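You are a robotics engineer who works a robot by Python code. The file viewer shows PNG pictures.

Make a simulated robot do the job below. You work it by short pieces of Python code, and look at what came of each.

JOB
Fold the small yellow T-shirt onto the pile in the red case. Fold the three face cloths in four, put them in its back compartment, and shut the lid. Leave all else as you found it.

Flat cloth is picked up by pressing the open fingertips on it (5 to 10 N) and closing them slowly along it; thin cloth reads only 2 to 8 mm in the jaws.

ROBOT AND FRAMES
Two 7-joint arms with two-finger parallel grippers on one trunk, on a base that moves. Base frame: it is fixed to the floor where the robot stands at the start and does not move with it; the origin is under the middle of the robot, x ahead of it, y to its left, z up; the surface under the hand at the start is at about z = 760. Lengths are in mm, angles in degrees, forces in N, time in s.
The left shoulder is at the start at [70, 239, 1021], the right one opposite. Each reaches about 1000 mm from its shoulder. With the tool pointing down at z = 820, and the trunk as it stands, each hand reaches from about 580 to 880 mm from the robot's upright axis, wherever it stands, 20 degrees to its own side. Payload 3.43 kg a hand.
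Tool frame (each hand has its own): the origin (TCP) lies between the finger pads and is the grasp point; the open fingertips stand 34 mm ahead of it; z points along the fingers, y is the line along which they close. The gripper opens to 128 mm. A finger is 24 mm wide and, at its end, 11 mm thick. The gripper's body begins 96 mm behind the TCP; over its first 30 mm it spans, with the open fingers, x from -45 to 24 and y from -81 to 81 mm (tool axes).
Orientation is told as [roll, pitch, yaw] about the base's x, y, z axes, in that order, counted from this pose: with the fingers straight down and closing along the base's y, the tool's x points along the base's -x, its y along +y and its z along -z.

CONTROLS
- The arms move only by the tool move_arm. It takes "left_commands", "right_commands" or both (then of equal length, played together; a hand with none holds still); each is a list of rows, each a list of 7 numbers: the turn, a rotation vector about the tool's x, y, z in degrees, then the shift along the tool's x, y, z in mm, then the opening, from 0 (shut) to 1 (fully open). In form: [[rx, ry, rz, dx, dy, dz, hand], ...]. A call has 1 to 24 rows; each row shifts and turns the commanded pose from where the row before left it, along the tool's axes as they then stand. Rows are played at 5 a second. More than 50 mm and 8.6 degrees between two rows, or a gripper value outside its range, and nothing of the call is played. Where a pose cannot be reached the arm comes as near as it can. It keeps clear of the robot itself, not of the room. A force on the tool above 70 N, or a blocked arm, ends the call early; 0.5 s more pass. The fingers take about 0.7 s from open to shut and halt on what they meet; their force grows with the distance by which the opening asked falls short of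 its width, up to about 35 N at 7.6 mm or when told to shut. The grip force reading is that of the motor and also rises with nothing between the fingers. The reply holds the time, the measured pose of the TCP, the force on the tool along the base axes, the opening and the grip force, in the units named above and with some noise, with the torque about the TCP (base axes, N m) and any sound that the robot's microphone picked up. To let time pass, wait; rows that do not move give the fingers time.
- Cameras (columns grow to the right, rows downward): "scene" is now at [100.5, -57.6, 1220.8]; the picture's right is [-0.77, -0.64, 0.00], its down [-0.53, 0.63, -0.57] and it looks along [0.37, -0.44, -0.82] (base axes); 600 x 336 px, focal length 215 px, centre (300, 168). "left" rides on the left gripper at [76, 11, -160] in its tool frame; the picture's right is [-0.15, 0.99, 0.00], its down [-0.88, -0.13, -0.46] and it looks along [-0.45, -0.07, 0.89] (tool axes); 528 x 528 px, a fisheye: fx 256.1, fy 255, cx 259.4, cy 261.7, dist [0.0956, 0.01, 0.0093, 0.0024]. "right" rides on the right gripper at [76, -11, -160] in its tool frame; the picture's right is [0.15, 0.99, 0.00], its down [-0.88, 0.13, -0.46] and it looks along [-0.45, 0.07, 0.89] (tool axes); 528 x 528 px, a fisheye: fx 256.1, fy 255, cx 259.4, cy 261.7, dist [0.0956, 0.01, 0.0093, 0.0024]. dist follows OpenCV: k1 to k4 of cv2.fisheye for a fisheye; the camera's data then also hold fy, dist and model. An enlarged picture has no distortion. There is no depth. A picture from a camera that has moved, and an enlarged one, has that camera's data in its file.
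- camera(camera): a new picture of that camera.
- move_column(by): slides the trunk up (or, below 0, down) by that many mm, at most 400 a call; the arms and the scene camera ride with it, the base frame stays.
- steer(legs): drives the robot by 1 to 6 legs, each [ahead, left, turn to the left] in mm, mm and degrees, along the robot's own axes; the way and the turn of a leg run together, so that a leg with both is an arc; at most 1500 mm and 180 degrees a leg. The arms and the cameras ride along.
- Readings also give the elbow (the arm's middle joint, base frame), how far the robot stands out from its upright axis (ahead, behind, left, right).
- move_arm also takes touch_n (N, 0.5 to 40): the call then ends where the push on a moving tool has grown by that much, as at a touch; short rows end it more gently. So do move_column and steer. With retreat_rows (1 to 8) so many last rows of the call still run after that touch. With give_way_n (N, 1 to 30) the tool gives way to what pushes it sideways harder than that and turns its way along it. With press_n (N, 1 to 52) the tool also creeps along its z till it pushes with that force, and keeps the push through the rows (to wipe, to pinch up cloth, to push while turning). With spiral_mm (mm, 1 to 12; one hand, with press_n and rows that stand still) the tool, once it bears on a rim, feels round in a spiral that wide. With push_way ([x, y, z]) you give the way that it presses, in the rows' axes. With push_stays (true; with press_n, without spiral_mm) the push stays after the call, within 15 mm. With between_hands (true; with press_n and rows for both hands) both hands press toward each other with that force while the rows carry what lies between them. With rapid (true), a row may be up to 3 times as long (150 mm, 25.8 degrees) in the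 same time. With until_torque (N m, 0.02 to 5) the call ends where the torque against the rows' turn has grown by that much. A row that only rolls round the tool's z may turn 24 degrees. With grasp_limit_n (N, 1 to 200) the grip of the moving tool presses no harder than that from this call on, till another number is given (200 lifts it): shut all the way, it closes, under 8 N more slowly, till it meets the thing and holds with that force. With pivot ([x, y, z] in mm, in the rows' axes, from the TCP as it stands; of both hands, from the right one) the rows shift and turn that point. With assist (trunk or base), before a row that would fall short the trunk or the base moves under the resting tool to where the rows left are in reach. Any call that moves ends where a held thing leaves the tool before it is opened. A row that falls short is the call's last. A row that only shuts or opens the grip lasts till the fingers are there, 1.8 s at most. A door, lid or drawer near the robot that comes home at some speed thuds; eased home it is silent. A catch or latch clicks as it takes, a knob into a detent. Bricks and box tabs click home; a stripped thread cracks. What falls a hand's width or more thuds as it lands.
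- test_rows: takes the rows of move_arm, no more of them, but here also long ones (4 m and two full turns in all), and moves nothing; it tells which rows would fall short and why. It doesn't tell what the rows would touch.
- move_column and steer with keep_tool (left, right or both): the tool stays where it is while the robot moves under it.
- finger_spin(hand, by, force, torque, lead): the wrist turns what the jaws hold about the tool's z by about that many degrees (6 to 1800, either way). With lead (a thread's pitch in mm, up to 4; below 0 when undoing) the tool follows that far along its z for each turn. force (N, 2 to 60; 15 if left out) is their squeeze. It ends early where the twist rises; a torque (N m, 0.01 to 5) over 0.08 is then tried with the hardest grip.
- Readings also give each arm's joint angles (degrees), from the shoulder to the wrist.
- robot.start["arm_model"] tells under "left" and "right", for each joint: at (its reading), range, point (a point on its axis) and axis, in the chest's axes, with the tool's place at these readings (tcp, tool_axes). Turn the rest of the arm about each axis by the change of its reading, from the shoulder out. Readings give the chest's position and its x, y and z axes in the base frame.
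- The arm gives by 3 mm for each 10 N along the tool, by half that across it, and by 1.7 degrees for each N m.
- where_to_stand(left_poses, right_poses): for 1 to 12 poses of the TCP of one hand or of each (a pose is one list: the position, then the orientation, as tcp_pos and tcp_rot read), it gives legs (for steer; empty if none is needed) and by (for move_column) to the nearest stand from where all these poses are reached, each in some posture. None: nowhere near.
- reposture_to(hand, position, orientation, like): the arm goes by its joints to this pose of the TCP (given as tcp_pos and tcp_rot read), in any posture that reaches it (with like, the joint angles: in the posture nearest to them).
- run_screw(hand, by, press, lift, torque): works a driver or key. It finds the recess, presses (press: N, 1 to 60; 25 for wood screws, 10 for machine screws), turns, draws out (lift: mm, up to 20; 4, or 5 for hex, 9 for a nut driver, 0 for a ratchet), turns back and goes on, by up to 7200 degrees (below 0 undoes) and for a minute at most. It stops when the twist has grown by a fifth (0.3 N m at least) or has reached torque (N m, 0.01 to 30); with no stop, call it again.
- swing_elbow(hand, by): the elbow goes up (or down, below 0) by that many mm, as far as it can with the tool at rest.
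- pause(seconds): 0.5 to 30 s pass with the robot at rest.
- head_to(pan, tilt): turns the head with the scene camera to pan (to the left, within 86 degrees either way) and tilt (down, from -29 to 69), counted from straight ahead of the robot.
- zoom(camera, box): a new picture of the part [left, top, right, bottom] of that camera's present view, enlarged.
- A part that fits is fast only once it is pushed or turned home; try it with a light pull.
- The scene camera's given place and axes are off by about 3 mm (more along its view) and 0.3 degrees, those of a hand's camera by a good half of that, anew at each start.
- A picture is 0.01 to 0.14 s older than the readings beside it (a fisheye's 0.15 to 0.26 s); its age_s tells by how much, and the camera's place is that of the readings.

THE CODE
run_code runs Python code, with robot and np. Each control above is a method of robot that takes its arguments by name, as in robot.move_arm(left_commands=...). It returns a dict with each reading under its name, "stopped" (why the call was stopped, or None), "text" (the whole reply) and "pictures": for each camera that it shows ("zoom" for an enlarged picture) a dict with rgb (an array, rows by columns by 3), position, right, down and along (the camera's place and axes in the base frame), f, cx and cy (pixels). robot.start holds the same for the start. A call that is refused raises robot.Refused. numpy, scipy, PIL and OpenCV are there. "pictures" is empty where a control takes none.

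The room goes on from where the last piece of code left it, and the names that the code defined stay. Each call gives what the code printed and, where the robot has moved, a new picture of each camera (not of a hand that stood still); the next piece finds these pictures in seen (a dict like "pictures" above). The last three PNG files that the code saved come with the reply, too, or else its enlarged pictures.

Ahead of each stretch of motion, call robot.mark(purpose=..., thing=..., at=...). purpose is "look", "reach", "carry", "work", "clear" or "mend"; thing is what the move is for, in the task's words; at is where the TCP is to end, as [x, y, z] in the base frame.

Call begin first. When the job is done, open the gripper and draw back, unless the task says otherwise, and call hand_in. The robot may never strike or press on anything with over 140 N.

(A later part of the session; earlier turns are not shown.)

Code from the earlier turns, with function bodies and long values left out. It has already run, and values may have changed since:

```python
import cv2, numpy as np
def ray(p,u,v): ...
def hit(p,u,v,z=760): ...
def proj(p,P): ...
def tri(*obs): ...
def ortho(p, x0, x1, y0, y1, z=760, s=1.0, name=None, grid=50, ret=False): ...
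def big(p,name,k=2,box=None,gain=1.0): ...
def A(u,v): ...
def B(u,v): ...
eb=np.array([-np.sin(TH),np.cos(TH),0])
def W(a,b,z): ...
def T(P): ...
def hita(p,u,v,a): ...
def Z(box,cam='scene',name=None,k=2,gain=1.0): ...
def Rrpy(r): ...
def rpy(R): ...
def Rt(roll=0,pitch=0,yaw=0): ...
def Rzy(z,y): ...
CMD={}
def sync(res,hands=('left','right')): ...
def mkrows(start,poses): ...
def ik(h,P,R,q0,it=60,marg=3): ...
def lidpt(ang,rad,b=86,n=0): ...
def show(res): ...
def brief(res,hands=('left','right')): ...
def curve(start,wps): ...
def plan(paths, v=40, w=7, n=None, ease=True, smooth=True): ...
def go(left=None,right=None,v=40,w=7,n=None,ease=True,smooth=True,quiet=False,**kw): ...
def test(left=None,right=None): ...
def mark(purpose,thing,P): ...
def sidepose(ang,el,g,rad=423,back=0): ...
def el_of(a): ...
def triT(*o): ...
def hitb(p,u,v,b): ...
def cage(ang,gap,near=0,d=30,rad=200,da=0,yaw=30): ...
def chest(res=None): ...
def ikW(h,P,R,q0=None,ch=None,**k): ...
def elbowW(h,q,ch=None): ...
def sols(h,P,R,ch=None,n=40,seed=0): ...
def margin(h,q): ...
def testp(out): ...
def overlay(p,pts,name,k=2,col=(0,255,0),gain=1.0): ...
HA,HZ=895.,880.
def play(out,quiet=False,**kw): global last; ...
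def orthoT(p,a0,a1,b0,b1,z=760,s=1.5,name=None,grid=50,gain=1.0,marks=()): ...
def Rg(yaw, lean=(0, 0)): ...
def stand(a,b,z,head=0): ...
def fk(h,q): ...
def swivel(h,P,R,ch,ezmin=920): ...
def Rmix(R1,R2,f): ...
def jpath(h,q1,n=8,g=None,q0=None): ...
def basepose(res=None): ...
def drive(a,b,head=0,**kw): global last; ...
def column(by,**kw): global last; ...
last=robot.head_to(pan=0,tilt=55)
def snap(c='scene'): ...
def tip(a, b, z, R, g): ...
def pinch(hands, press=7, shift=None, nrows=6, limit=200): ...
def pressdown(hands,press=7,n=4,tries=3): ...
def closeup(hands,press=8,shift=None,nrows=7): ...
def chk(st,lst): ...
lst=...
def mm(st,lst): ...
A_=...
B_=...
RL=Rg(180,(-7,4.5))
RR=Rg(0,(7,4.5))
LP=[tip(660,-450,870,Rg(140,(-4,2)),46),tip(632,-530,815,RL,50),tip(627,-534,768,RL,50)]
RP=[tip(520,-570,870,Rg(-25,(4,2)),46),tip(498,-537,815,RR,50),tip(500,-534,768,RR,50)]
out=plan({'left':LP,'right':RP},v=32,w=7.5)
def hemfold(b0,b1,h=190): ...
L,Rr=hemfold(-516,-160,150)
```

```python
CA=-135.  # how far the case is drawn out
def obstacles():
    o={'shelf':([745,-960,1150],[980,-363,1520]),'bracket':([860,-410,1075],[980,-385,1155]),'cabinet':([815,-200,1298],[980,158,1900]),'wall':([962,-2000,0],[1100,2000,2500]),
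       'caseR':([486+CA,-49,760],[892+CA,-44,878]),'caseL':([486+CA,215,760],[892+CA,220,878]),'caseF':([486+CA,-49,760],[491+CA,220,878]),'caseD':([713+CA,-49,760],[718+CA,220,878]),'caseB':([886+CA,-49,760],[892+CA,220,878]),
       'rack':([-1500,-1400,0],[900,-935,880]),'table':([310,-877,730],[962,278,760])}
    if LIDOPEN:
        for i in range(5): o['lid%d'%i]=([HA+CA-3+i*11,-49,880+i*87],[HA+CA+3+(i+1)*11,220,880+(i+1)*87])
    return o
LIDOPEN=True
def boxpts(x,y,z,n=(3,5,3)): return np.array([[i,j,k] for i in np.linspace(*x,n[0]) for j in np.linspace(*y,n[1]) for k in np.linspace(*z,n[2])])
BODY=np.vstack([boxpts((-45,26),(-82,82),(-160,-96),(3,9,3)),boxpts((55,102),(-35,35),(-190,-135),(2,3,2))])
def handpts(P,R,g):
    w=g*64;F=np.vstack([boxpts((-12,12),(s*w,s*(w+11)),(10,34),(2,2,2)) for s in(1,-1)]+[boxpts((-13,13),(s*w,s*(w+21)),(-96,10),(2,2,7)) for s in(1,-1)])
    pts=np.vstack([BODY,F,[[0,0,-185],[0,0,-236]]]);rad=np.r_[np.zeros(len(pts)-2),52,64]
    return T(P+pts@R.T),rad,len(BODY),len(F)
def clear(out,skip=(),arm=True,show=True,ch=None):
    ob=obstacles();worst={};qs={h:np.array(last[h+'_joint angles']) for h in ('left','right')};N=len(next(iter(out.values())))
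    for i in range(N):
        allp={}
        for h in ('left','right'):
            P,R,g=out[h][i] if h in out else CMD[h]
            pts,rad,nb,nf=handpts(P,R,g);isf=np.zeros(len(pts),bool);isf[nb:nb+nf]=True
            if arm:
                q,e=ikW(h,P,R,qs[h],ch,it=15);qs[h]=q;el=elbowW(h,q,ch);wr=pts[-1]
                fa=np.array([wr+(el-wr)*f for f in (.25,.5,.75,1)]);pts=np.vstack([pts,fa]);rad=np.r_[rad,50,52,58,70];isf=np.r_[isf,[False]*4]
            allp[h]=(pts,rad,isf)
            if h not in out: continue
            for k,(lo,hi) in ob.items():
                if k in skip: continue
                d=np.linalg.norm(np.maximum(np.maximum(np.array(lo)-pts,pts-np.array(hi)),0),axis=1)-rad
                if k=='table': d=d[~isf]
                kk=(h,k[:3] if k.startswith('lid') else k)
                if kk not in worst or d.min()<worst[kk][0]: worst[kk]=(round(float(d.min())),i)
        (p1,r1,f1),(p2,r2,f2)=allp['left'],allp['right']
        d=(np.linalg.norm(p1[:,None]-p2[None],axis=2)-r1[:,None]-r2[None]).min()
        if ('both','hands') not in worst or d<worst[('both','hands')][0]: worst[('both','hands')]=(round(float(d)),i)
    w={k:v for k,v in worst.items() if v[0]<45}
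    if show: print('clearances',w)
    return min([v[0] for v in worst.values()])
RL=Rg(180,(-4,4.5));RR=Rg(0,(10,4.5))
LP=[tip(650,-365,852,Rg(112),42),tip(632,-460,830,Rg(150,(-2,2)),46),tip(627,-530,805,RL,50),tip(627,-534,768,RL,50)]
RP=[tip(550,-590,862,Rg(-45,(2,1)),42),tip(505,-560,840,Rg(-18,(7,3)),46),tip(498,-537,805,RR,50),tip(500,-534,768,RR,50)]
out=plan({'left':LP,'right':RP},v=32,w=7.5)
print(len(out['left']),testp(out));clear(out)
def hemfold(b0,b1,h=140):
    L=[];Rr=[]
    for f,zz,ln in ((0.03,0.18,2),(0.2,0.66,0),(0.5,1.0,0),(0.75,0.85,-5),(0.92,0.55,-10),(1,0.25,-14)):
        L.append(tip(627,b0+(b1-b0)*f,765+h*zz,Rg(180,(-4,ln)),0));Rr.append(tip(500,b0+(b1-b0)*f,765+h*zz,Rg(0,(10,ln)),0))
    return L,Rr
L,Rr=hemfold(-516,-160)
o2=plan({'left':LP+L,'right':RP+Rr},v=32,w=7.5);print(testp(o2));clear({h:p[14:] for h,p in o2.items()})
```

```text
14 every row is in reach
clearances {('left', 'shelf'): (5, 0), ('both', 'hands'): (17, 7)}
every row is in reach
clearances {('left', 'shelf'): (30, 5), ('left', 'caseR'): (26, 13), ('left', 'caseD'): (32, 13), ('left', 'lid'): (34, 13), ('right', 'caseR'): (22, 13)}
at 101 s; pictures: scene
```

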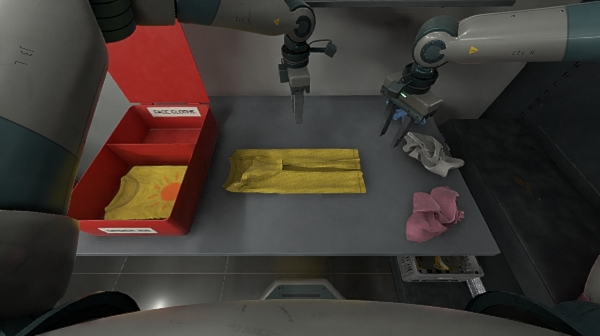

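```python
RP=[tip(520,-595,858,Rg(-35,(3,1)),42),tip(485,-565,835,Rg(-10,(8,3)),46),tip(497,-537,805,RR,50),tip(500,-534,768,RR,50)]
out=plan({'left':LP,'right':RP},v=32,w=7.5)
t=testp(out);print(t);clear(out)
if 'every' in t:
    res=play(out)
    zl=Z([160,130,360,330],cam='left',name='a.png',gain=1.3);zr=Z([160,130,360,330],cam='right',name='b.png',gain=1.3)
```

```text
every row is in reach
clearances {('left', 'shelf'): (1, 0), ('both', 'hands'): (35, 8)}
t=104.7 stopped=None
 left T=[ 628.5 -536.8  800.9] rpyT=[  -4.5   -4.1 -179.9] F=[0.1 0.2 1.2] w=49.3 gf=0.1 q=[94, -17, -118, 59, -69, 73, 71] el=[512.0, -264.0, 1158.0]
 right T=[ 494.2 -536.4  800.2] rpyT=[ 4.5 -9.8 -0.6] F=[ 1.  -0.2  0.6] w=49.6 gf=0.0 q=[96, 43, -121, 135, -118, 65, -81] el=[440.0, -864.0, 1167.0]
  * left joints allow a turn about the tool's z of: [240.0, -110.0]
  * right joints allow a turn about the tool's z of: [270.0, -100.0]
at 105 s; pictures: scene, right, left, a.png, b.png
```

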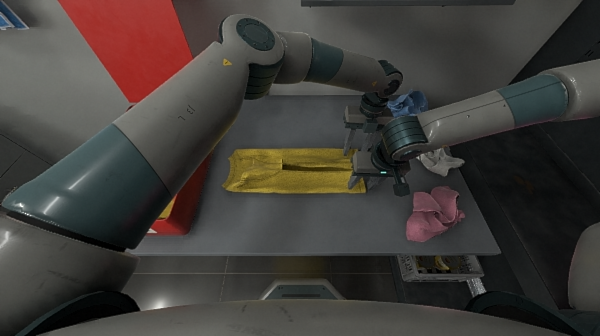

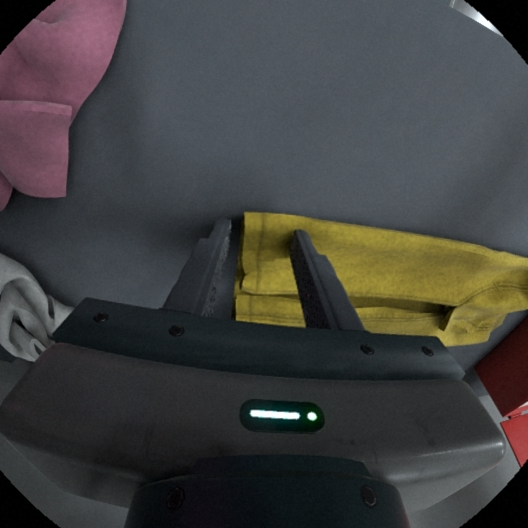

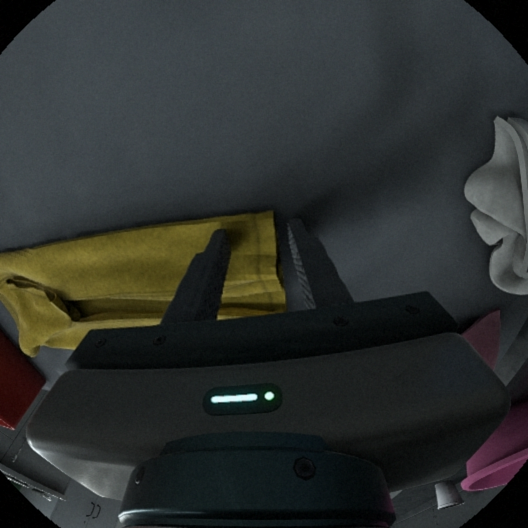

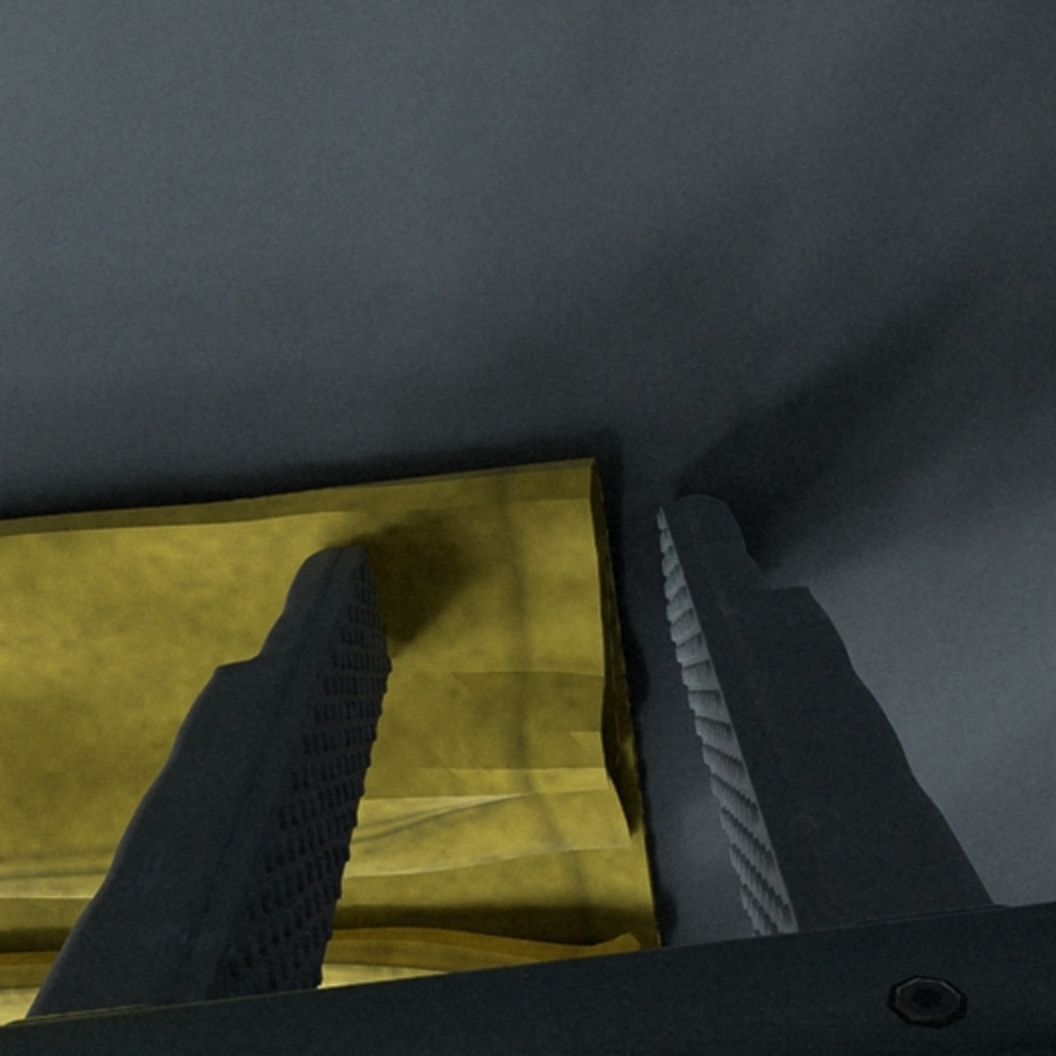

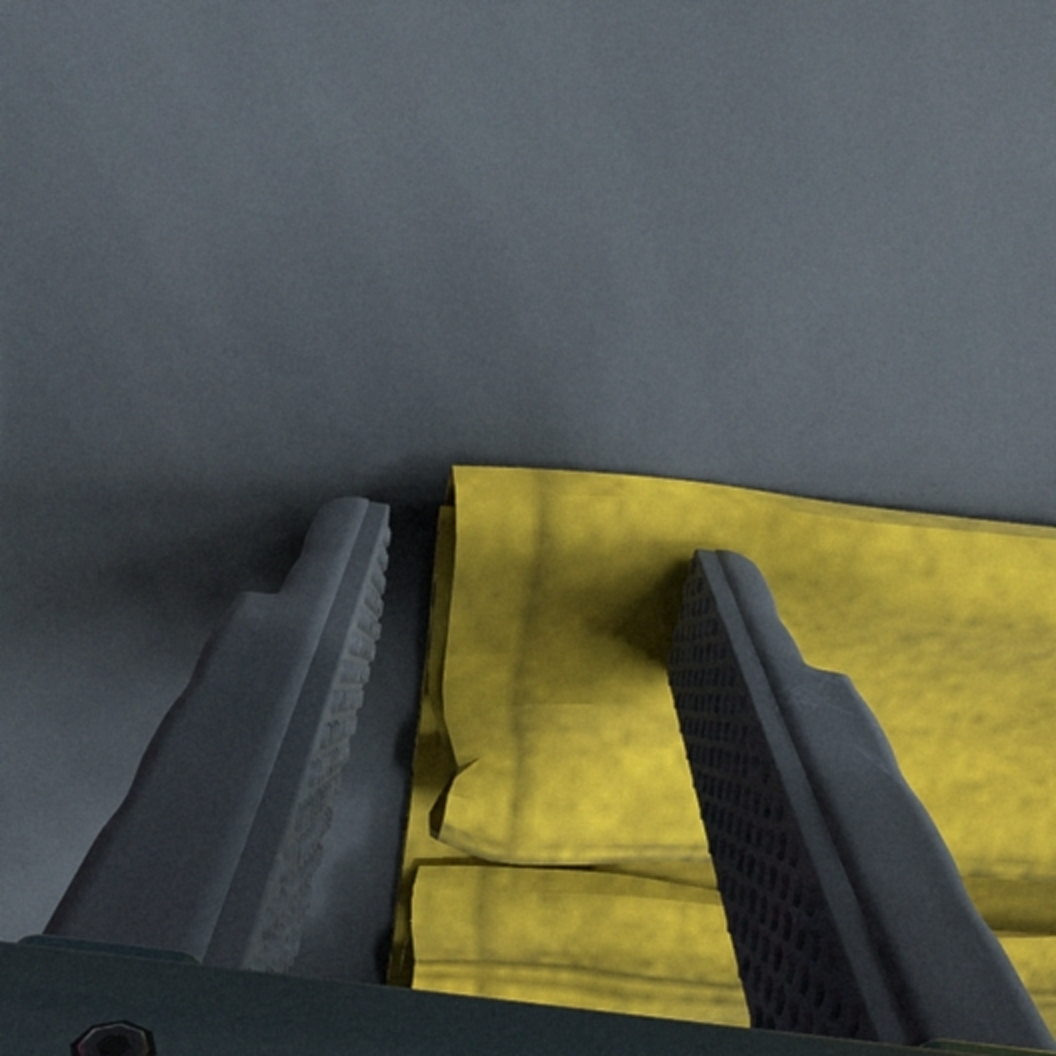

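```python
ok=pressdown(['left','right'],8)
if ok:
    mark('work','hem of the T-shirt',W(627,-517,798))
    res=closeup(['left','right'],shift={'left':eb*17,'right':eb*17})
zl=Z([160,130,360,330],cam='left',name='a.png',gain=1.5);zr=Z([160,130,360,330],cam='right',name='b.png',gain=1.3)
orthoT(Z([210,130,390,230]),400,720,-620,-60,z=772,s=1.9,name='c.png')
```

```text
press {'left': (np.float64(7.2), array([ 628.9, -536.8,  797.3])), 'right': (np.float64(10.0), array([ 495. , -536.3,  797.8]))}
t=107.8 stopped=None
 left T=[ 628.6 -522.1  797.2] rpyT=[ -4.   -3.7 180. ] F=[-0.  -4.5  6.8] w=6.9 gf=5.5 q=[94, -14, -118, 63, -70, 71, 72] el=[519.0, -248.0, 1162.0]
 right T=[ 494.8 -521.2  798. ] rpyT=[ 4.4 -9.9 -0.5] F=[ 1.  -6.1  9.5] w=4.2 gf=32.5 q=[95, 40, -120, 135, -118, 66, -79] el=[452.0, -849.0, 1163.0]
  * left joints allow a turn about the tool's z of: [240.0, -110.0]
  * right joints allow a turn about the tool's z of: [280.0, -110.0]
at 108 s; pictures: scene, right, left, a.png, b.png, c.png
```

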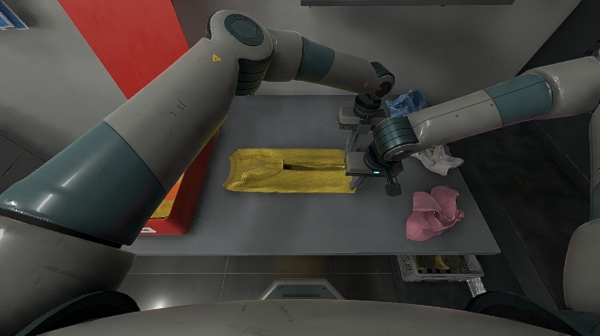

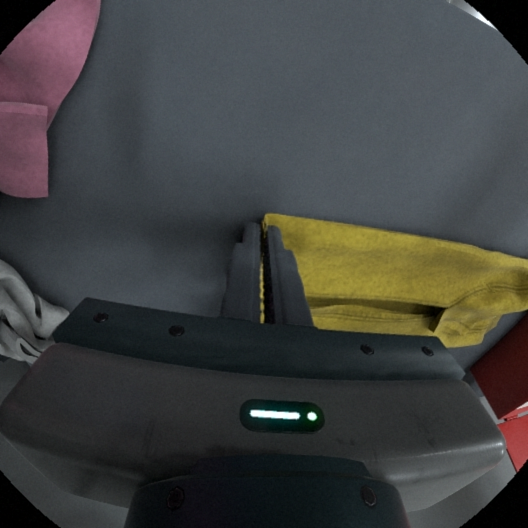

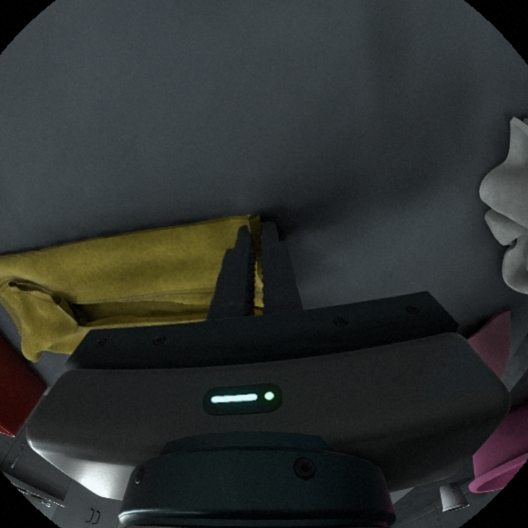

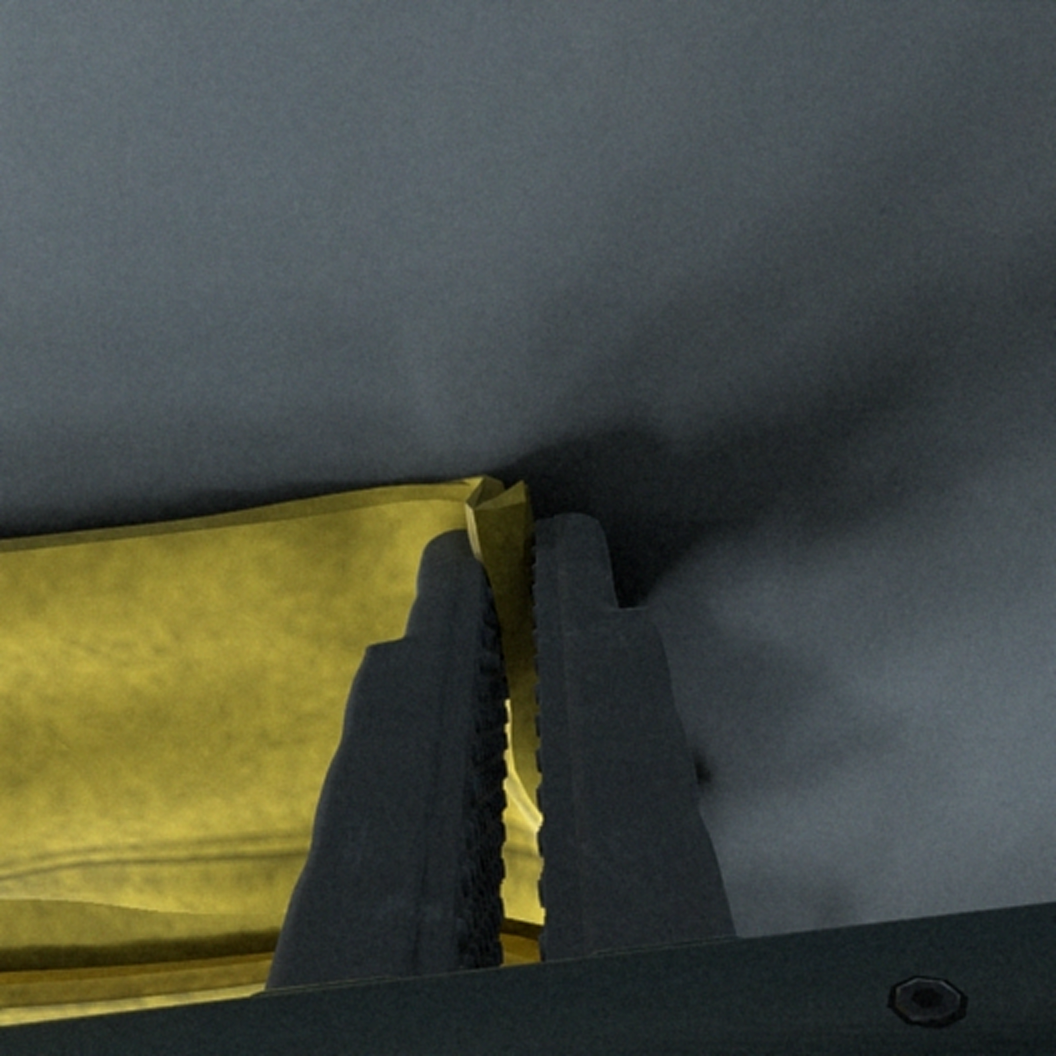

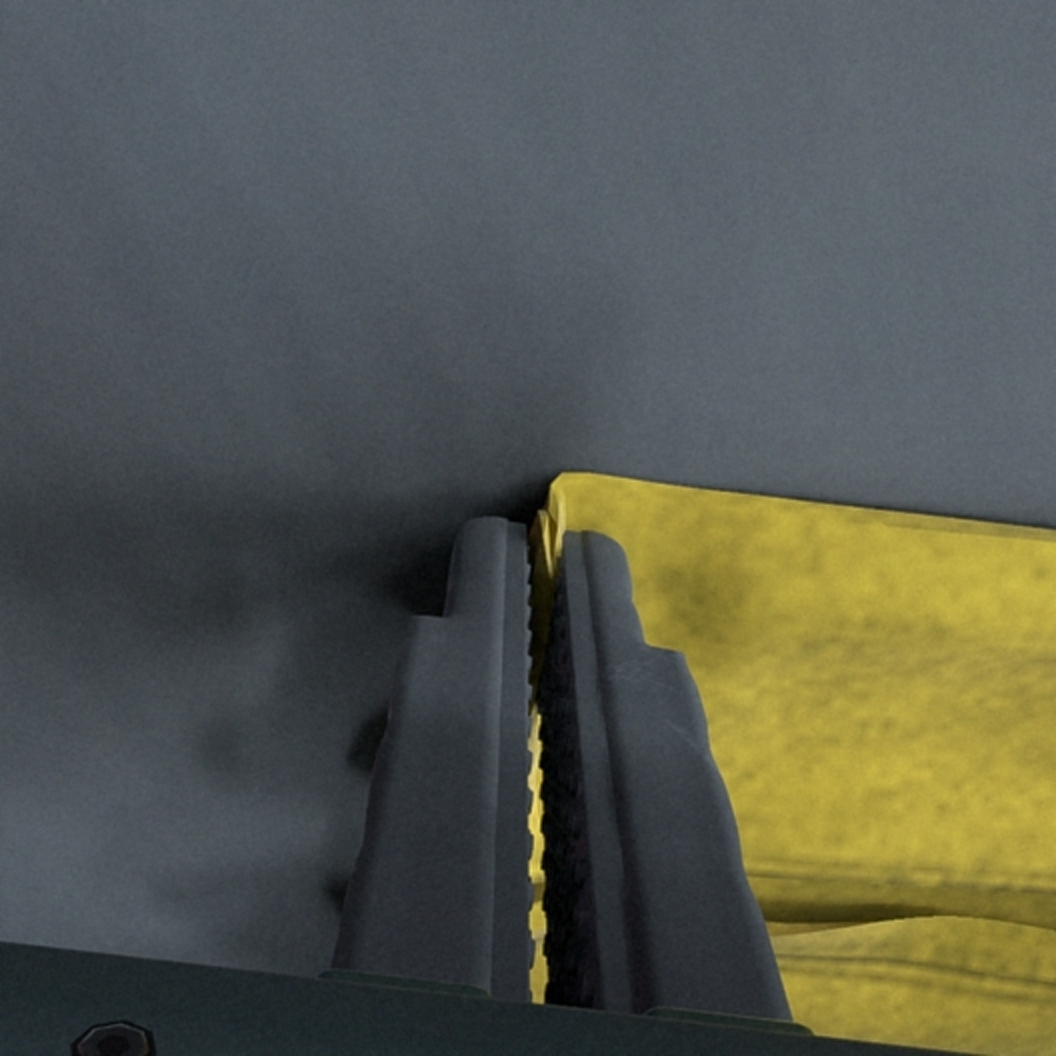

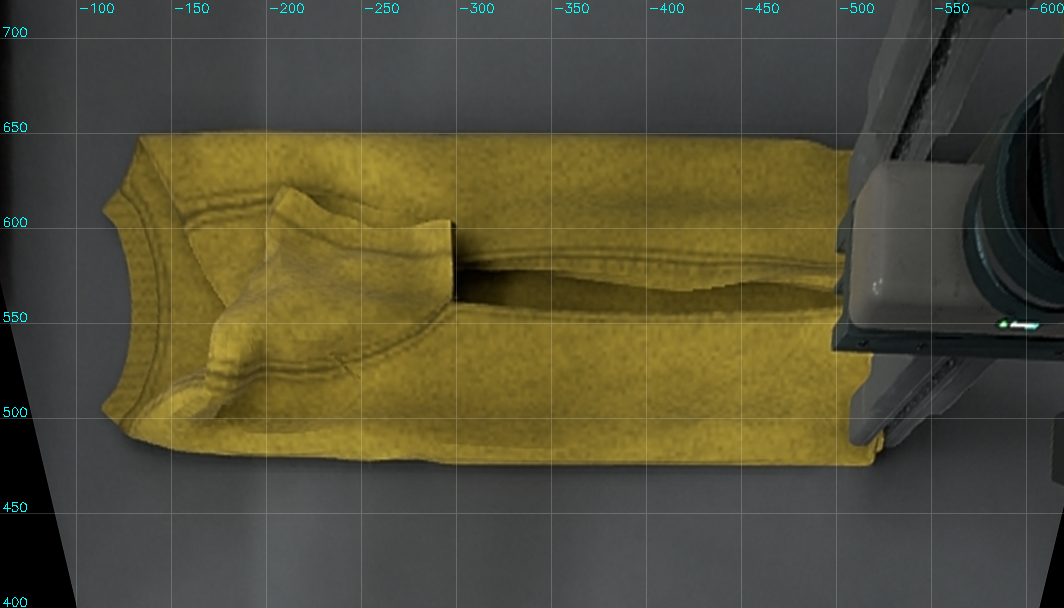

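```python
res=go(left=[(None,None,0.)],right=[(None,None,0.)],n=1)
L,Rr=hemfold(-517,-168,140)
out=plan({'left':L,'right':Rr},v=26,w=6)
t=testp(out);print(t);c=clear(out)
if 'every' in t and res['left_grip_force']>20:
    mark('work','hem of the T-shirt',L[-1][0])
    res=play(out)
    zs=Z([200,120,360,220],name='a.png',gain=1.2)
    orthoT(zs,400,720,-480,-60,z=785,s=2.4,name='b.png')
```

```text
t=108.0 stopped=None
 left T=[ 628.7 -521.8  797.2] rpyT=[ -4.   -3.7 180. ] F=[ 0.2 -4.9  7. ] w=6.9 gf=5.4 q=[94, -14, -118, 63, -70, 71, 72] el=[519.0, -247.0, 1162.0]
 right T=[ 494.8 -521.1  798. ] rpyT=[ 4.4 -9.9 -0.5] F=[ 1.  -5.9  9.5] w=4.2 gf=32.5 q=[95, 40, -120, 135, -118, 66, -79] el=[452.0, -848.0, 1163.0]
  * left_mean force: [-0.86, -4.63, 6.85]
  * right_mean force: [-0.12, -5.87, 8.97]
  * left joints allow a turn about the tool's z of: [240.0, -110.0]
  * right joints allow a turn about the tool's z of: [280.0, -110.0]
every row is in reach
clearances {('left', 'shelf'): (29, 9), ('left', 'caseR'): (27, 18), ('left', 'caseD'): (33, 18), ('left', 'lid'): (40, 18), ('right', 'caseR'): (24, 18)}
at 108 s; pictures: scene
```

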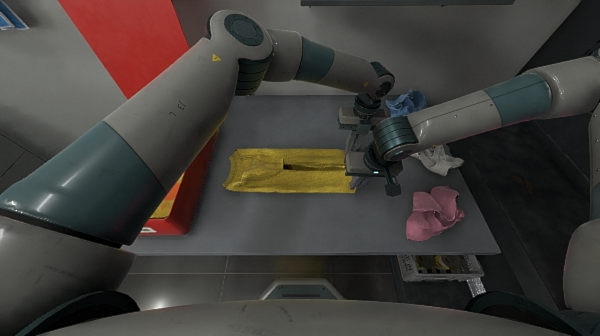

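```python
res=go(left=[(None,None,0.)],n=2,grasp_limit_n=40)
if res['left_grip_force']<20:
    res=go(left=[(None,None,10.5/128)],n=1)
    res=go(left=[(None,None,0.)],n=1)
```

```text
t=108.5 stopped=None
 left T=[ 628.6 -521.6  797.2] rpyT=[ -4.   -3.7 180. ] F=[-0.2 -4.9  7.2] w=6.9 gf=6.0 q=[94, -14, -118, 63, -70, 71, 72] el=[519.0, -247.0, 1162.0]
  * left_mean force: [-0.95, -4.72, 6.97]
  * right_mean force: [-0.09, -6.1, 9.19]
  * left joints allow a turn about the tool's z of: [240.0, -110.0]
t=110.0 stopped=None
 left T=[ 628.6 -522.1  798.6] rpyT=[ -4.1  -3.9 180. ] F=[ 0.4 -0.7  1.1] w=10.8 gf=0.0 q=[94, -14, -118, 63, -70, 71, 72] el=[518.0, -248.0, 1162.0]
  * left_mean force: [0.05, -1.16, 1.34]
  * right_mean force: [-0.47, -5.98, 9.07]
  * left joints allow a turn about the tool's z of: [240.0, -110.0]
t=111.6 stopped=None
 left T=[ 629. -522.  798.] rpyT=[ -4.2  -4.1 180. ] F=[ 0.9 -1.3  1.6] w=5.0 gf=34.9 q=[94, -14, -118, 62, -69, 72, 71] el=[518.0, -249.0, 1161.0]
  * left_mean force: [0.15, -0.79, 1.12]
  * right_mean force: [-0.4, -5.82, 9.04]
  * left joints allow a turn about the tool's z of: [240.0, -110.0]
at 112 s; pictures: scene
```

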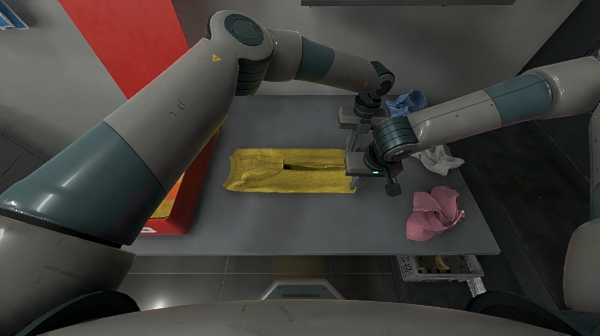

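```python
def closeup(hands,press=8,shift=None,nrows=6,last_mm=13):
    out={};keep={}
    for h in hands:
        P,R,g=CMD[h];s=(shift or {}).get(h,np.zeros(3));g1=last_mm/128
        gs=list(np.linspace(g,g1,nrows)[1:])+[0.,0.]
        out[h]=[(P+s*(1-x/g),R,float(x)) for x in gs];keep[h]=(P+s,R)
    res=play(out,press_n=press)
    for h in hands:
        z=keep[h][1][:,2];f=-np.dot(res[h+'_wrist_force'],z)
        d=(np.array(res[h+'_tcp_pos'])-keep[h][0])@z+0.35*max(f,0)
        CMD[h]=[keep[h][0]+z*d,keep[h][1],0.]
    return res
sync(last,['left'])
out=plan({'left':L,'right':Rr},v=26,w=6)
t=testp(out);print(t);c=clear(out)
if 'every' in t:
    mark('work','hem of the T-shirt',L[-1][0])
    res=play(out)
    zs=Z([200,120,360,220],name='a.png',gain=1.2)
    orthoT(zs,400,720,-480,-60,z=785,s=2.4,name='b.png')
```

```text
every row is in reach
clearances {('left', 'shelf'): (29, 9), ('left', 'caseR'): (27, 18), ('left', 'caseD'): (33, 18), ('left', 'lid'): (40, 18), ('right', 'caseR'): (24, 18)}
t=116.7 stopped=None
 left T=[ 628.5 -157.7  830.3] rpyT=[ 13.7  -3.9 179.7] F=[-1.3  1.   1.2] w=4.8 gf=35.1 q=[100, 41, -118, 102, -75, 58, 54] el=[452.0, 146.0, 1191.0]
 right T=[ 494.  -157.7  830.2] rpyT=[-14.   -9.8   1.3] F=[-0.3 -1.  -0.4] w=4.1 gf=32.3 q=[98, -21, -111, 88, -88, 82, -73] el=[498.0, -412.0, 1188.0]
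  * left joints allow a turn about the tool's z of: [220.0, -130.0]
  * right joints allow a turn about the tool's z of: [240.0, -90.0]
at 117 s; pictures: scene, right, left, a.png, b.png
```

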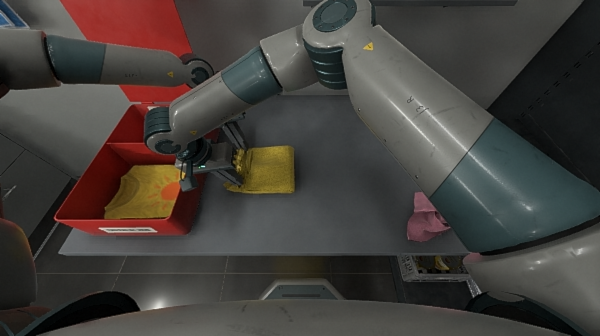

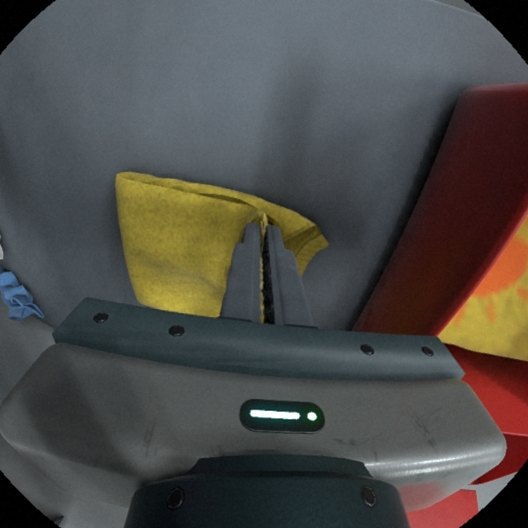

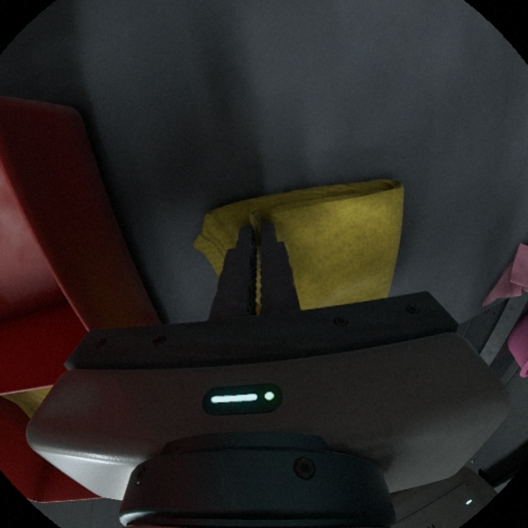

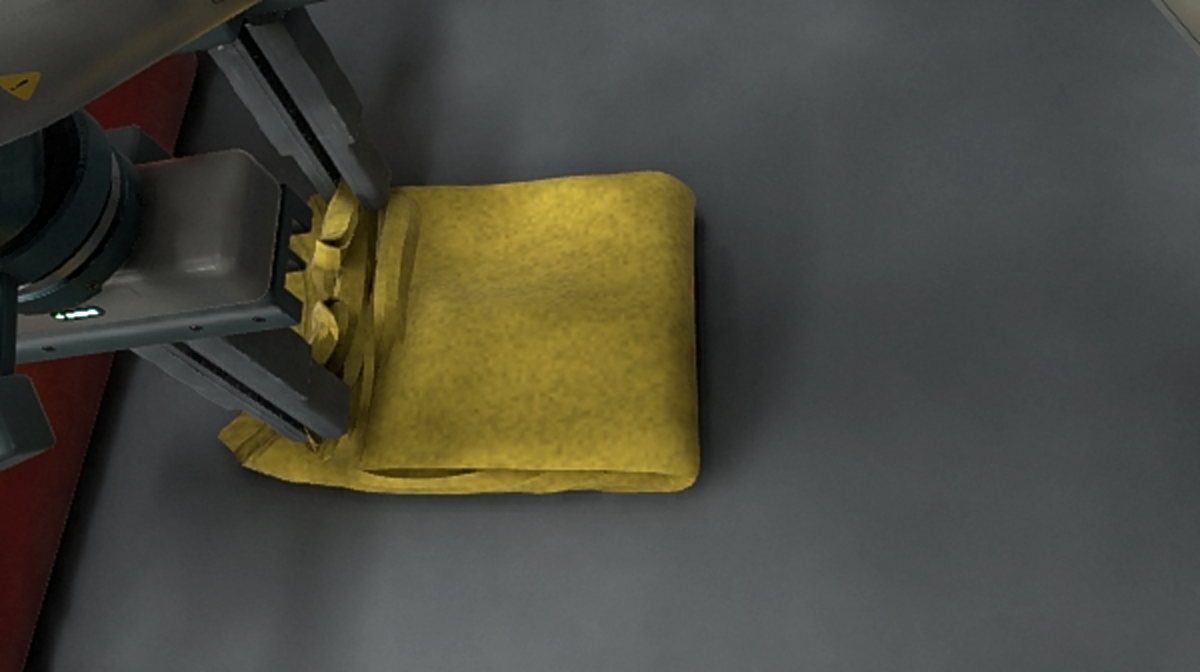

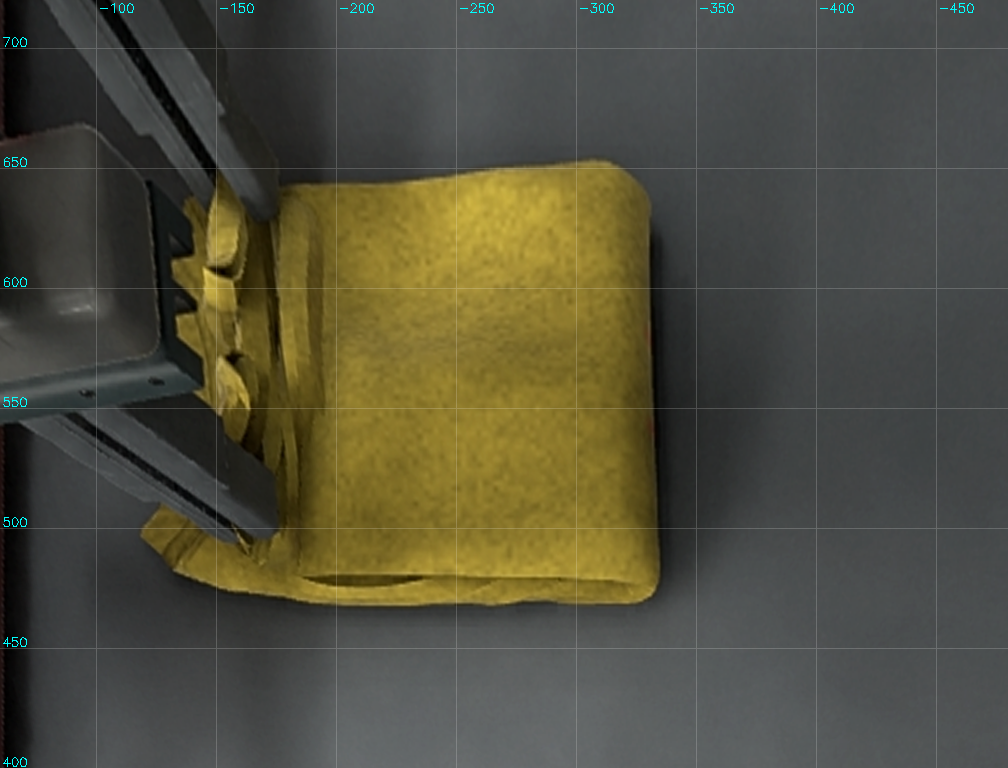

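```python
mark('clear','small yellow T-shirt',W(627,-150,900))
LW=[tip(627,-164,796,Rg(180,(-4,-12)),18),tip(627,-140,796,Rg(180,(-4,-3)),22),tip(627,-128,803,Rg(180,(-4,0)),24),tip(635,-150,850,Rg(180,(-2,0)),40),tip(640,-215,880,Rg(180),60)]
RW=[tip(500,-164,796,Rg(0,(10,-12)),18),tip(500,-140,796,Rg(0,(10,-3)),22),tip(500,-128,803,Rg(0,(10,0)),24),tip(485,-165,850,Rg(0,(8,0)),30),tip(470,-330,885,Rg(-10,(4,0)),40)]
out=plan({'left':LW,'right':RW},v=26,w=5)
t=testp(out);print(t);c=clear(out)
if 'every' in t and c>10:
    go(left=[(None,None,18/128)],right=[(None,None,18/128)],n=1,quiet=True)
    res=play(out)
    zs=Z([200,120,360,220],name='a.png',gain=1.2)
    orthoT(snap('right'),400,720,-420,-60,z=785,s=2.4,name='b.png',gain=1.2)
```

```text
every row is in reach
clearances {('left', 'caseR'): (29, 0), ('left', 'caseD'): (34, 0), ('left', 'lid'): (44, 0), ('right', 'caseR'): (25, 0)}
t=121.2 stopped=None
 left T=[ 639.7 -215.7  913.9] rpyT=[   0.2    0.3 -179.8] F=[-0.5 -0.   0.5] w=61.2 gf=0.1 q=[110, 28, -118, 103, -76, 68, 68] el=[484.0, 66.0, 1267.0]
 right T=[ 467.2 -330.6  919.3] rpyT=[  0.6  -4.3 -10. ] F=[ 0.2 -0.4 -0.4] w=39.1 gf=0.0 q=[105, 11, -104, 124, -88, 74, -59] el=[522.0, -645.0, 1254.0]
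  * left joints allow a turn about the tool's z of: [240.0, -120.0]
  * right joints allow a turn about the tool's z of: [230.0, -110.0]
at 121 s; pictures: scene, right, left, a.png, b.png
```

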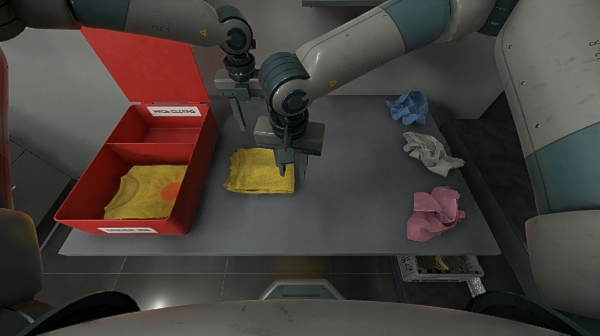

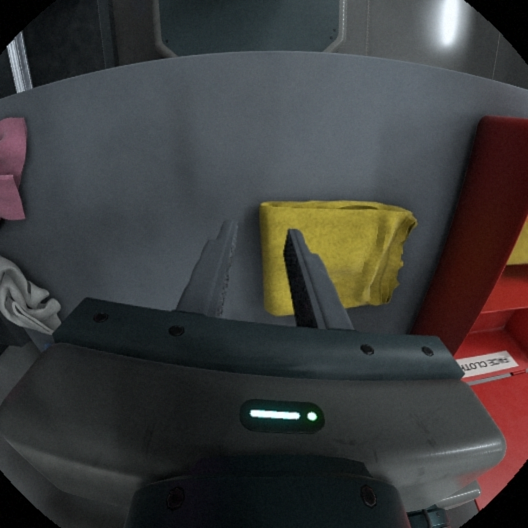

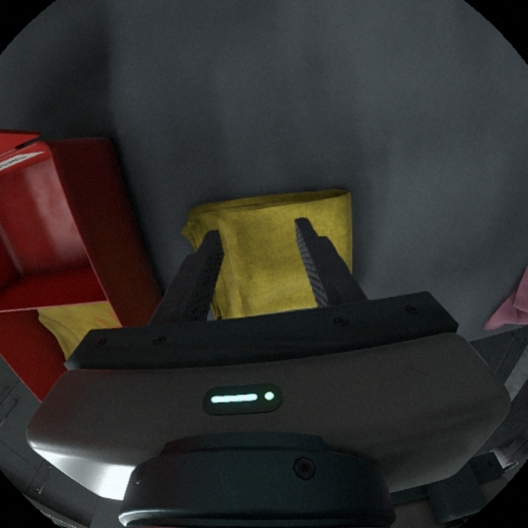

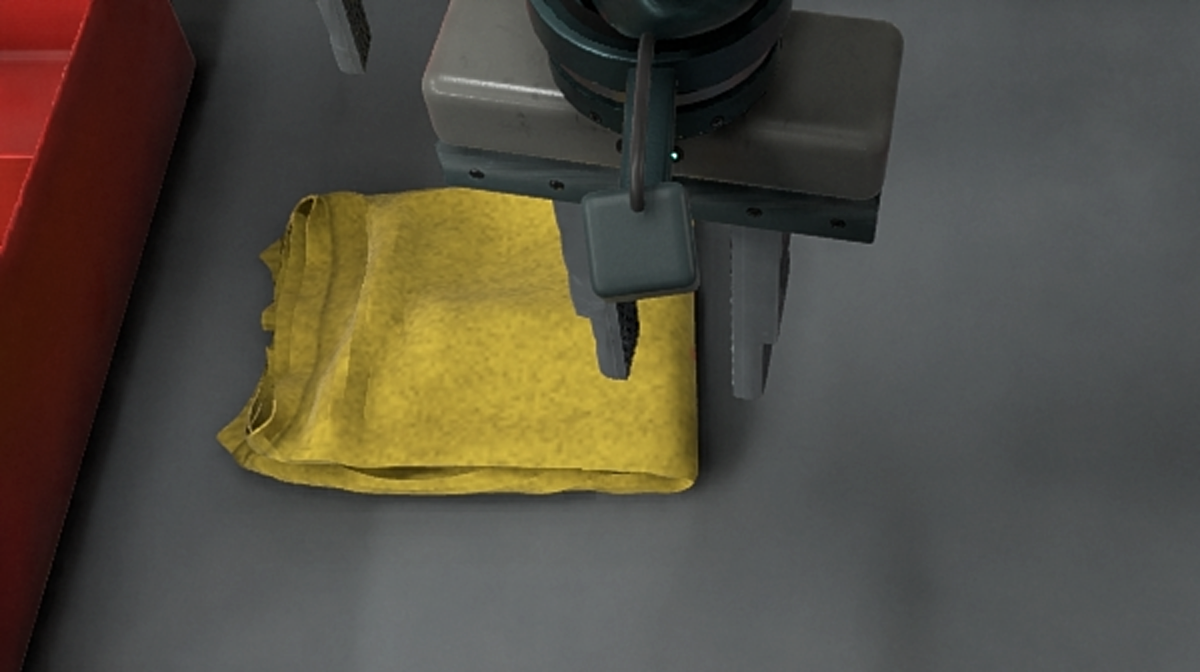

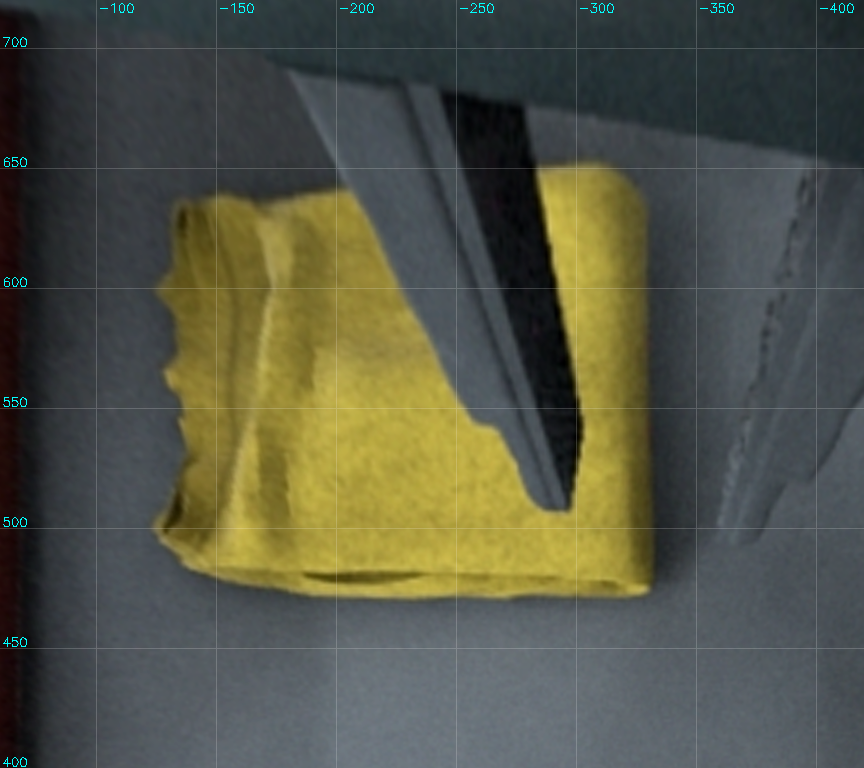

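```python
RL=Rg(180,(0,8))
LW=[tip(590,-285,862,Rg(180,(0,4)),60),tip(560,-311,812,RL,60),tip(560,-311,769,RL,60)]
RW=[tip(470,-470,890,Rg(-30),40),tip(480,-560,890,Rg(-50),40),tip(490,-600,890,Rg(-60),40)]
out=plan({'left':LW,'right':RW},v=30,w=7)
t=testp(out);print(t);c=clear(out)
lay=[tip(560,-280,900,Rg(180),0),tip(540,-220,1060,Rg(120),0),tip(490,-60,1070,Rg(40),0),tip(472,90,1040,Rg(0,(0,30)),0),tip(472,90,940,Rg(0,(0,35)),0),tip(472,17,825,Rg(0,(0,22)),0)]
for st in ((45,-352,1151),(0,-352,1151),(45,-352,1250),(0,-352,1250),(0,-250,1250)): chk(st,[('left',p) for p in lay])
```

```text
every row is in reach
clearances {('both', 'hands'): (25, 3)}
(45, -352, 1151)  | m30 q7=83 q4=113 | m29 q7=13 q4=114 | m20 q7=-77 q4=123 | m12 q7=-118 q4=130 | m9 q7=-106 q4=134 | m10 q7=-97 q4=133
(0, -352, 1151)  | m34 q7=76 q4=105 | m34 q7=7 q4=106 | m27 q7=-82 q4=116 | m7 q7=-123 q4=123 | m14 q7=-111 q4=127 | m17 q7=-104 q4=126
(45, -352, 1250)  | m31 q7=86 q4=112 | m24 q7=21 q4=119 | m14 q7=-74 q4=129 | m9 q7=-111 q4=134 | m10 q7=-100 q4=133 | m15 q7=-103 q4=128
(0, -352, 1250)  | m35 q7=79 q4=103 | m32 q7=14 q4=111 | m22 q7=-78 q4=121 | m9 q7=-115 q4=126 | m12 q7=-108 q4=125 | m20 q7=-107 q4=120
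(0, -250, 1250)  | m34 q7=83 q4=95 | m37 q7=20 q4=104 | m22 q7=-67 q4=121 | m16 q7=-101 q4=127 | m18 q7=-93 q4=125 | m21 q7=-93 q4=119
at 121 s; pictures: scene
```

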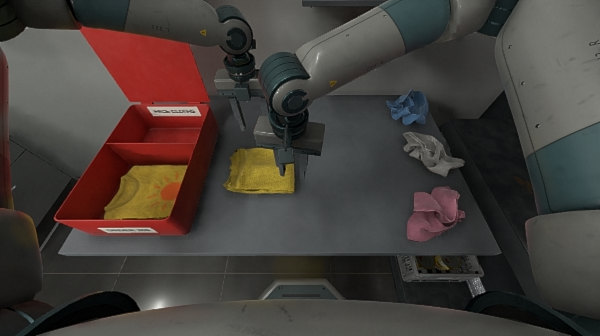

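```python
LW=[tip(612,-262,868,Rg(180,(0,3)),60),tip(562,-311,815,RL,60),tip(560,-311,769,RL,60)]
out=plan({'left':LW,'right':RW},v=30,w=7);c=clear(out)
mark('reach','folded T-shirt',LW[-1][0])
res=play(out)
ok=pressdown(['left'],8)
zl=Z([160,130,360,330],cam='left',name='a.png',gain=1.5)
if ok:
    res=closeup(['left'],shift={'left':eb*17},last_mm=20)
zl=Z([160,130,360,330],cam='left',name='b.png',gain=1.5)
zs=Z([200,120,360,220],name='c.png',gain=1.2)
```

```text
clearances {}
t=124.7 stopped=None
 left T=[ 559.6 -317.4  803.3] rpyT=[  -8.1    0.1 -179.9] F=[ 0.4 -0.2  2.5] w=61.3 gf=0.3 q=[102, 10, -124, 106, -86, 65, 92] el=[532.0, -66.0, 1222.0]
 right T=[ 489.9 -599.5  925.3] rpyT=[  0.3  -0.2 -60. ] F=[ 0.3 -0.5  0.2] w=39.1 gf=0.0 q=[109, 52, -111, 133, -86, 78, -42] el=[381.0, -912.0, 1231.0]
  * left joints allow a turn about the tool's z of: [260.0, -80.0]
  * right joints allow a turn about the tool's z of: [210.0, -130.0]
press {'left': (np.float64(4.3), array([ 560. , -317.1,  800.3]))}
press {'left': (np.float64(6.2), array([ 559.7, -317.1,  799.7]))}
t=128.5 stopped=None
 left T=[ 560.1 -302.6  800.9] rpyT=[  -7.8   -0.1 -179.9] F=[ 0.5 -3.6  5.9] w=7.0 gf=23.7 q=[102, 12, -124, 108, -87, 64, 91] el=[530.0, -50.0, 1221.0]
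  * left joints allow a turn about the tool's z of: [260.0, -80.0]
at 129 s; pictures: scene, right, left, a.png, b.png, c.png
```

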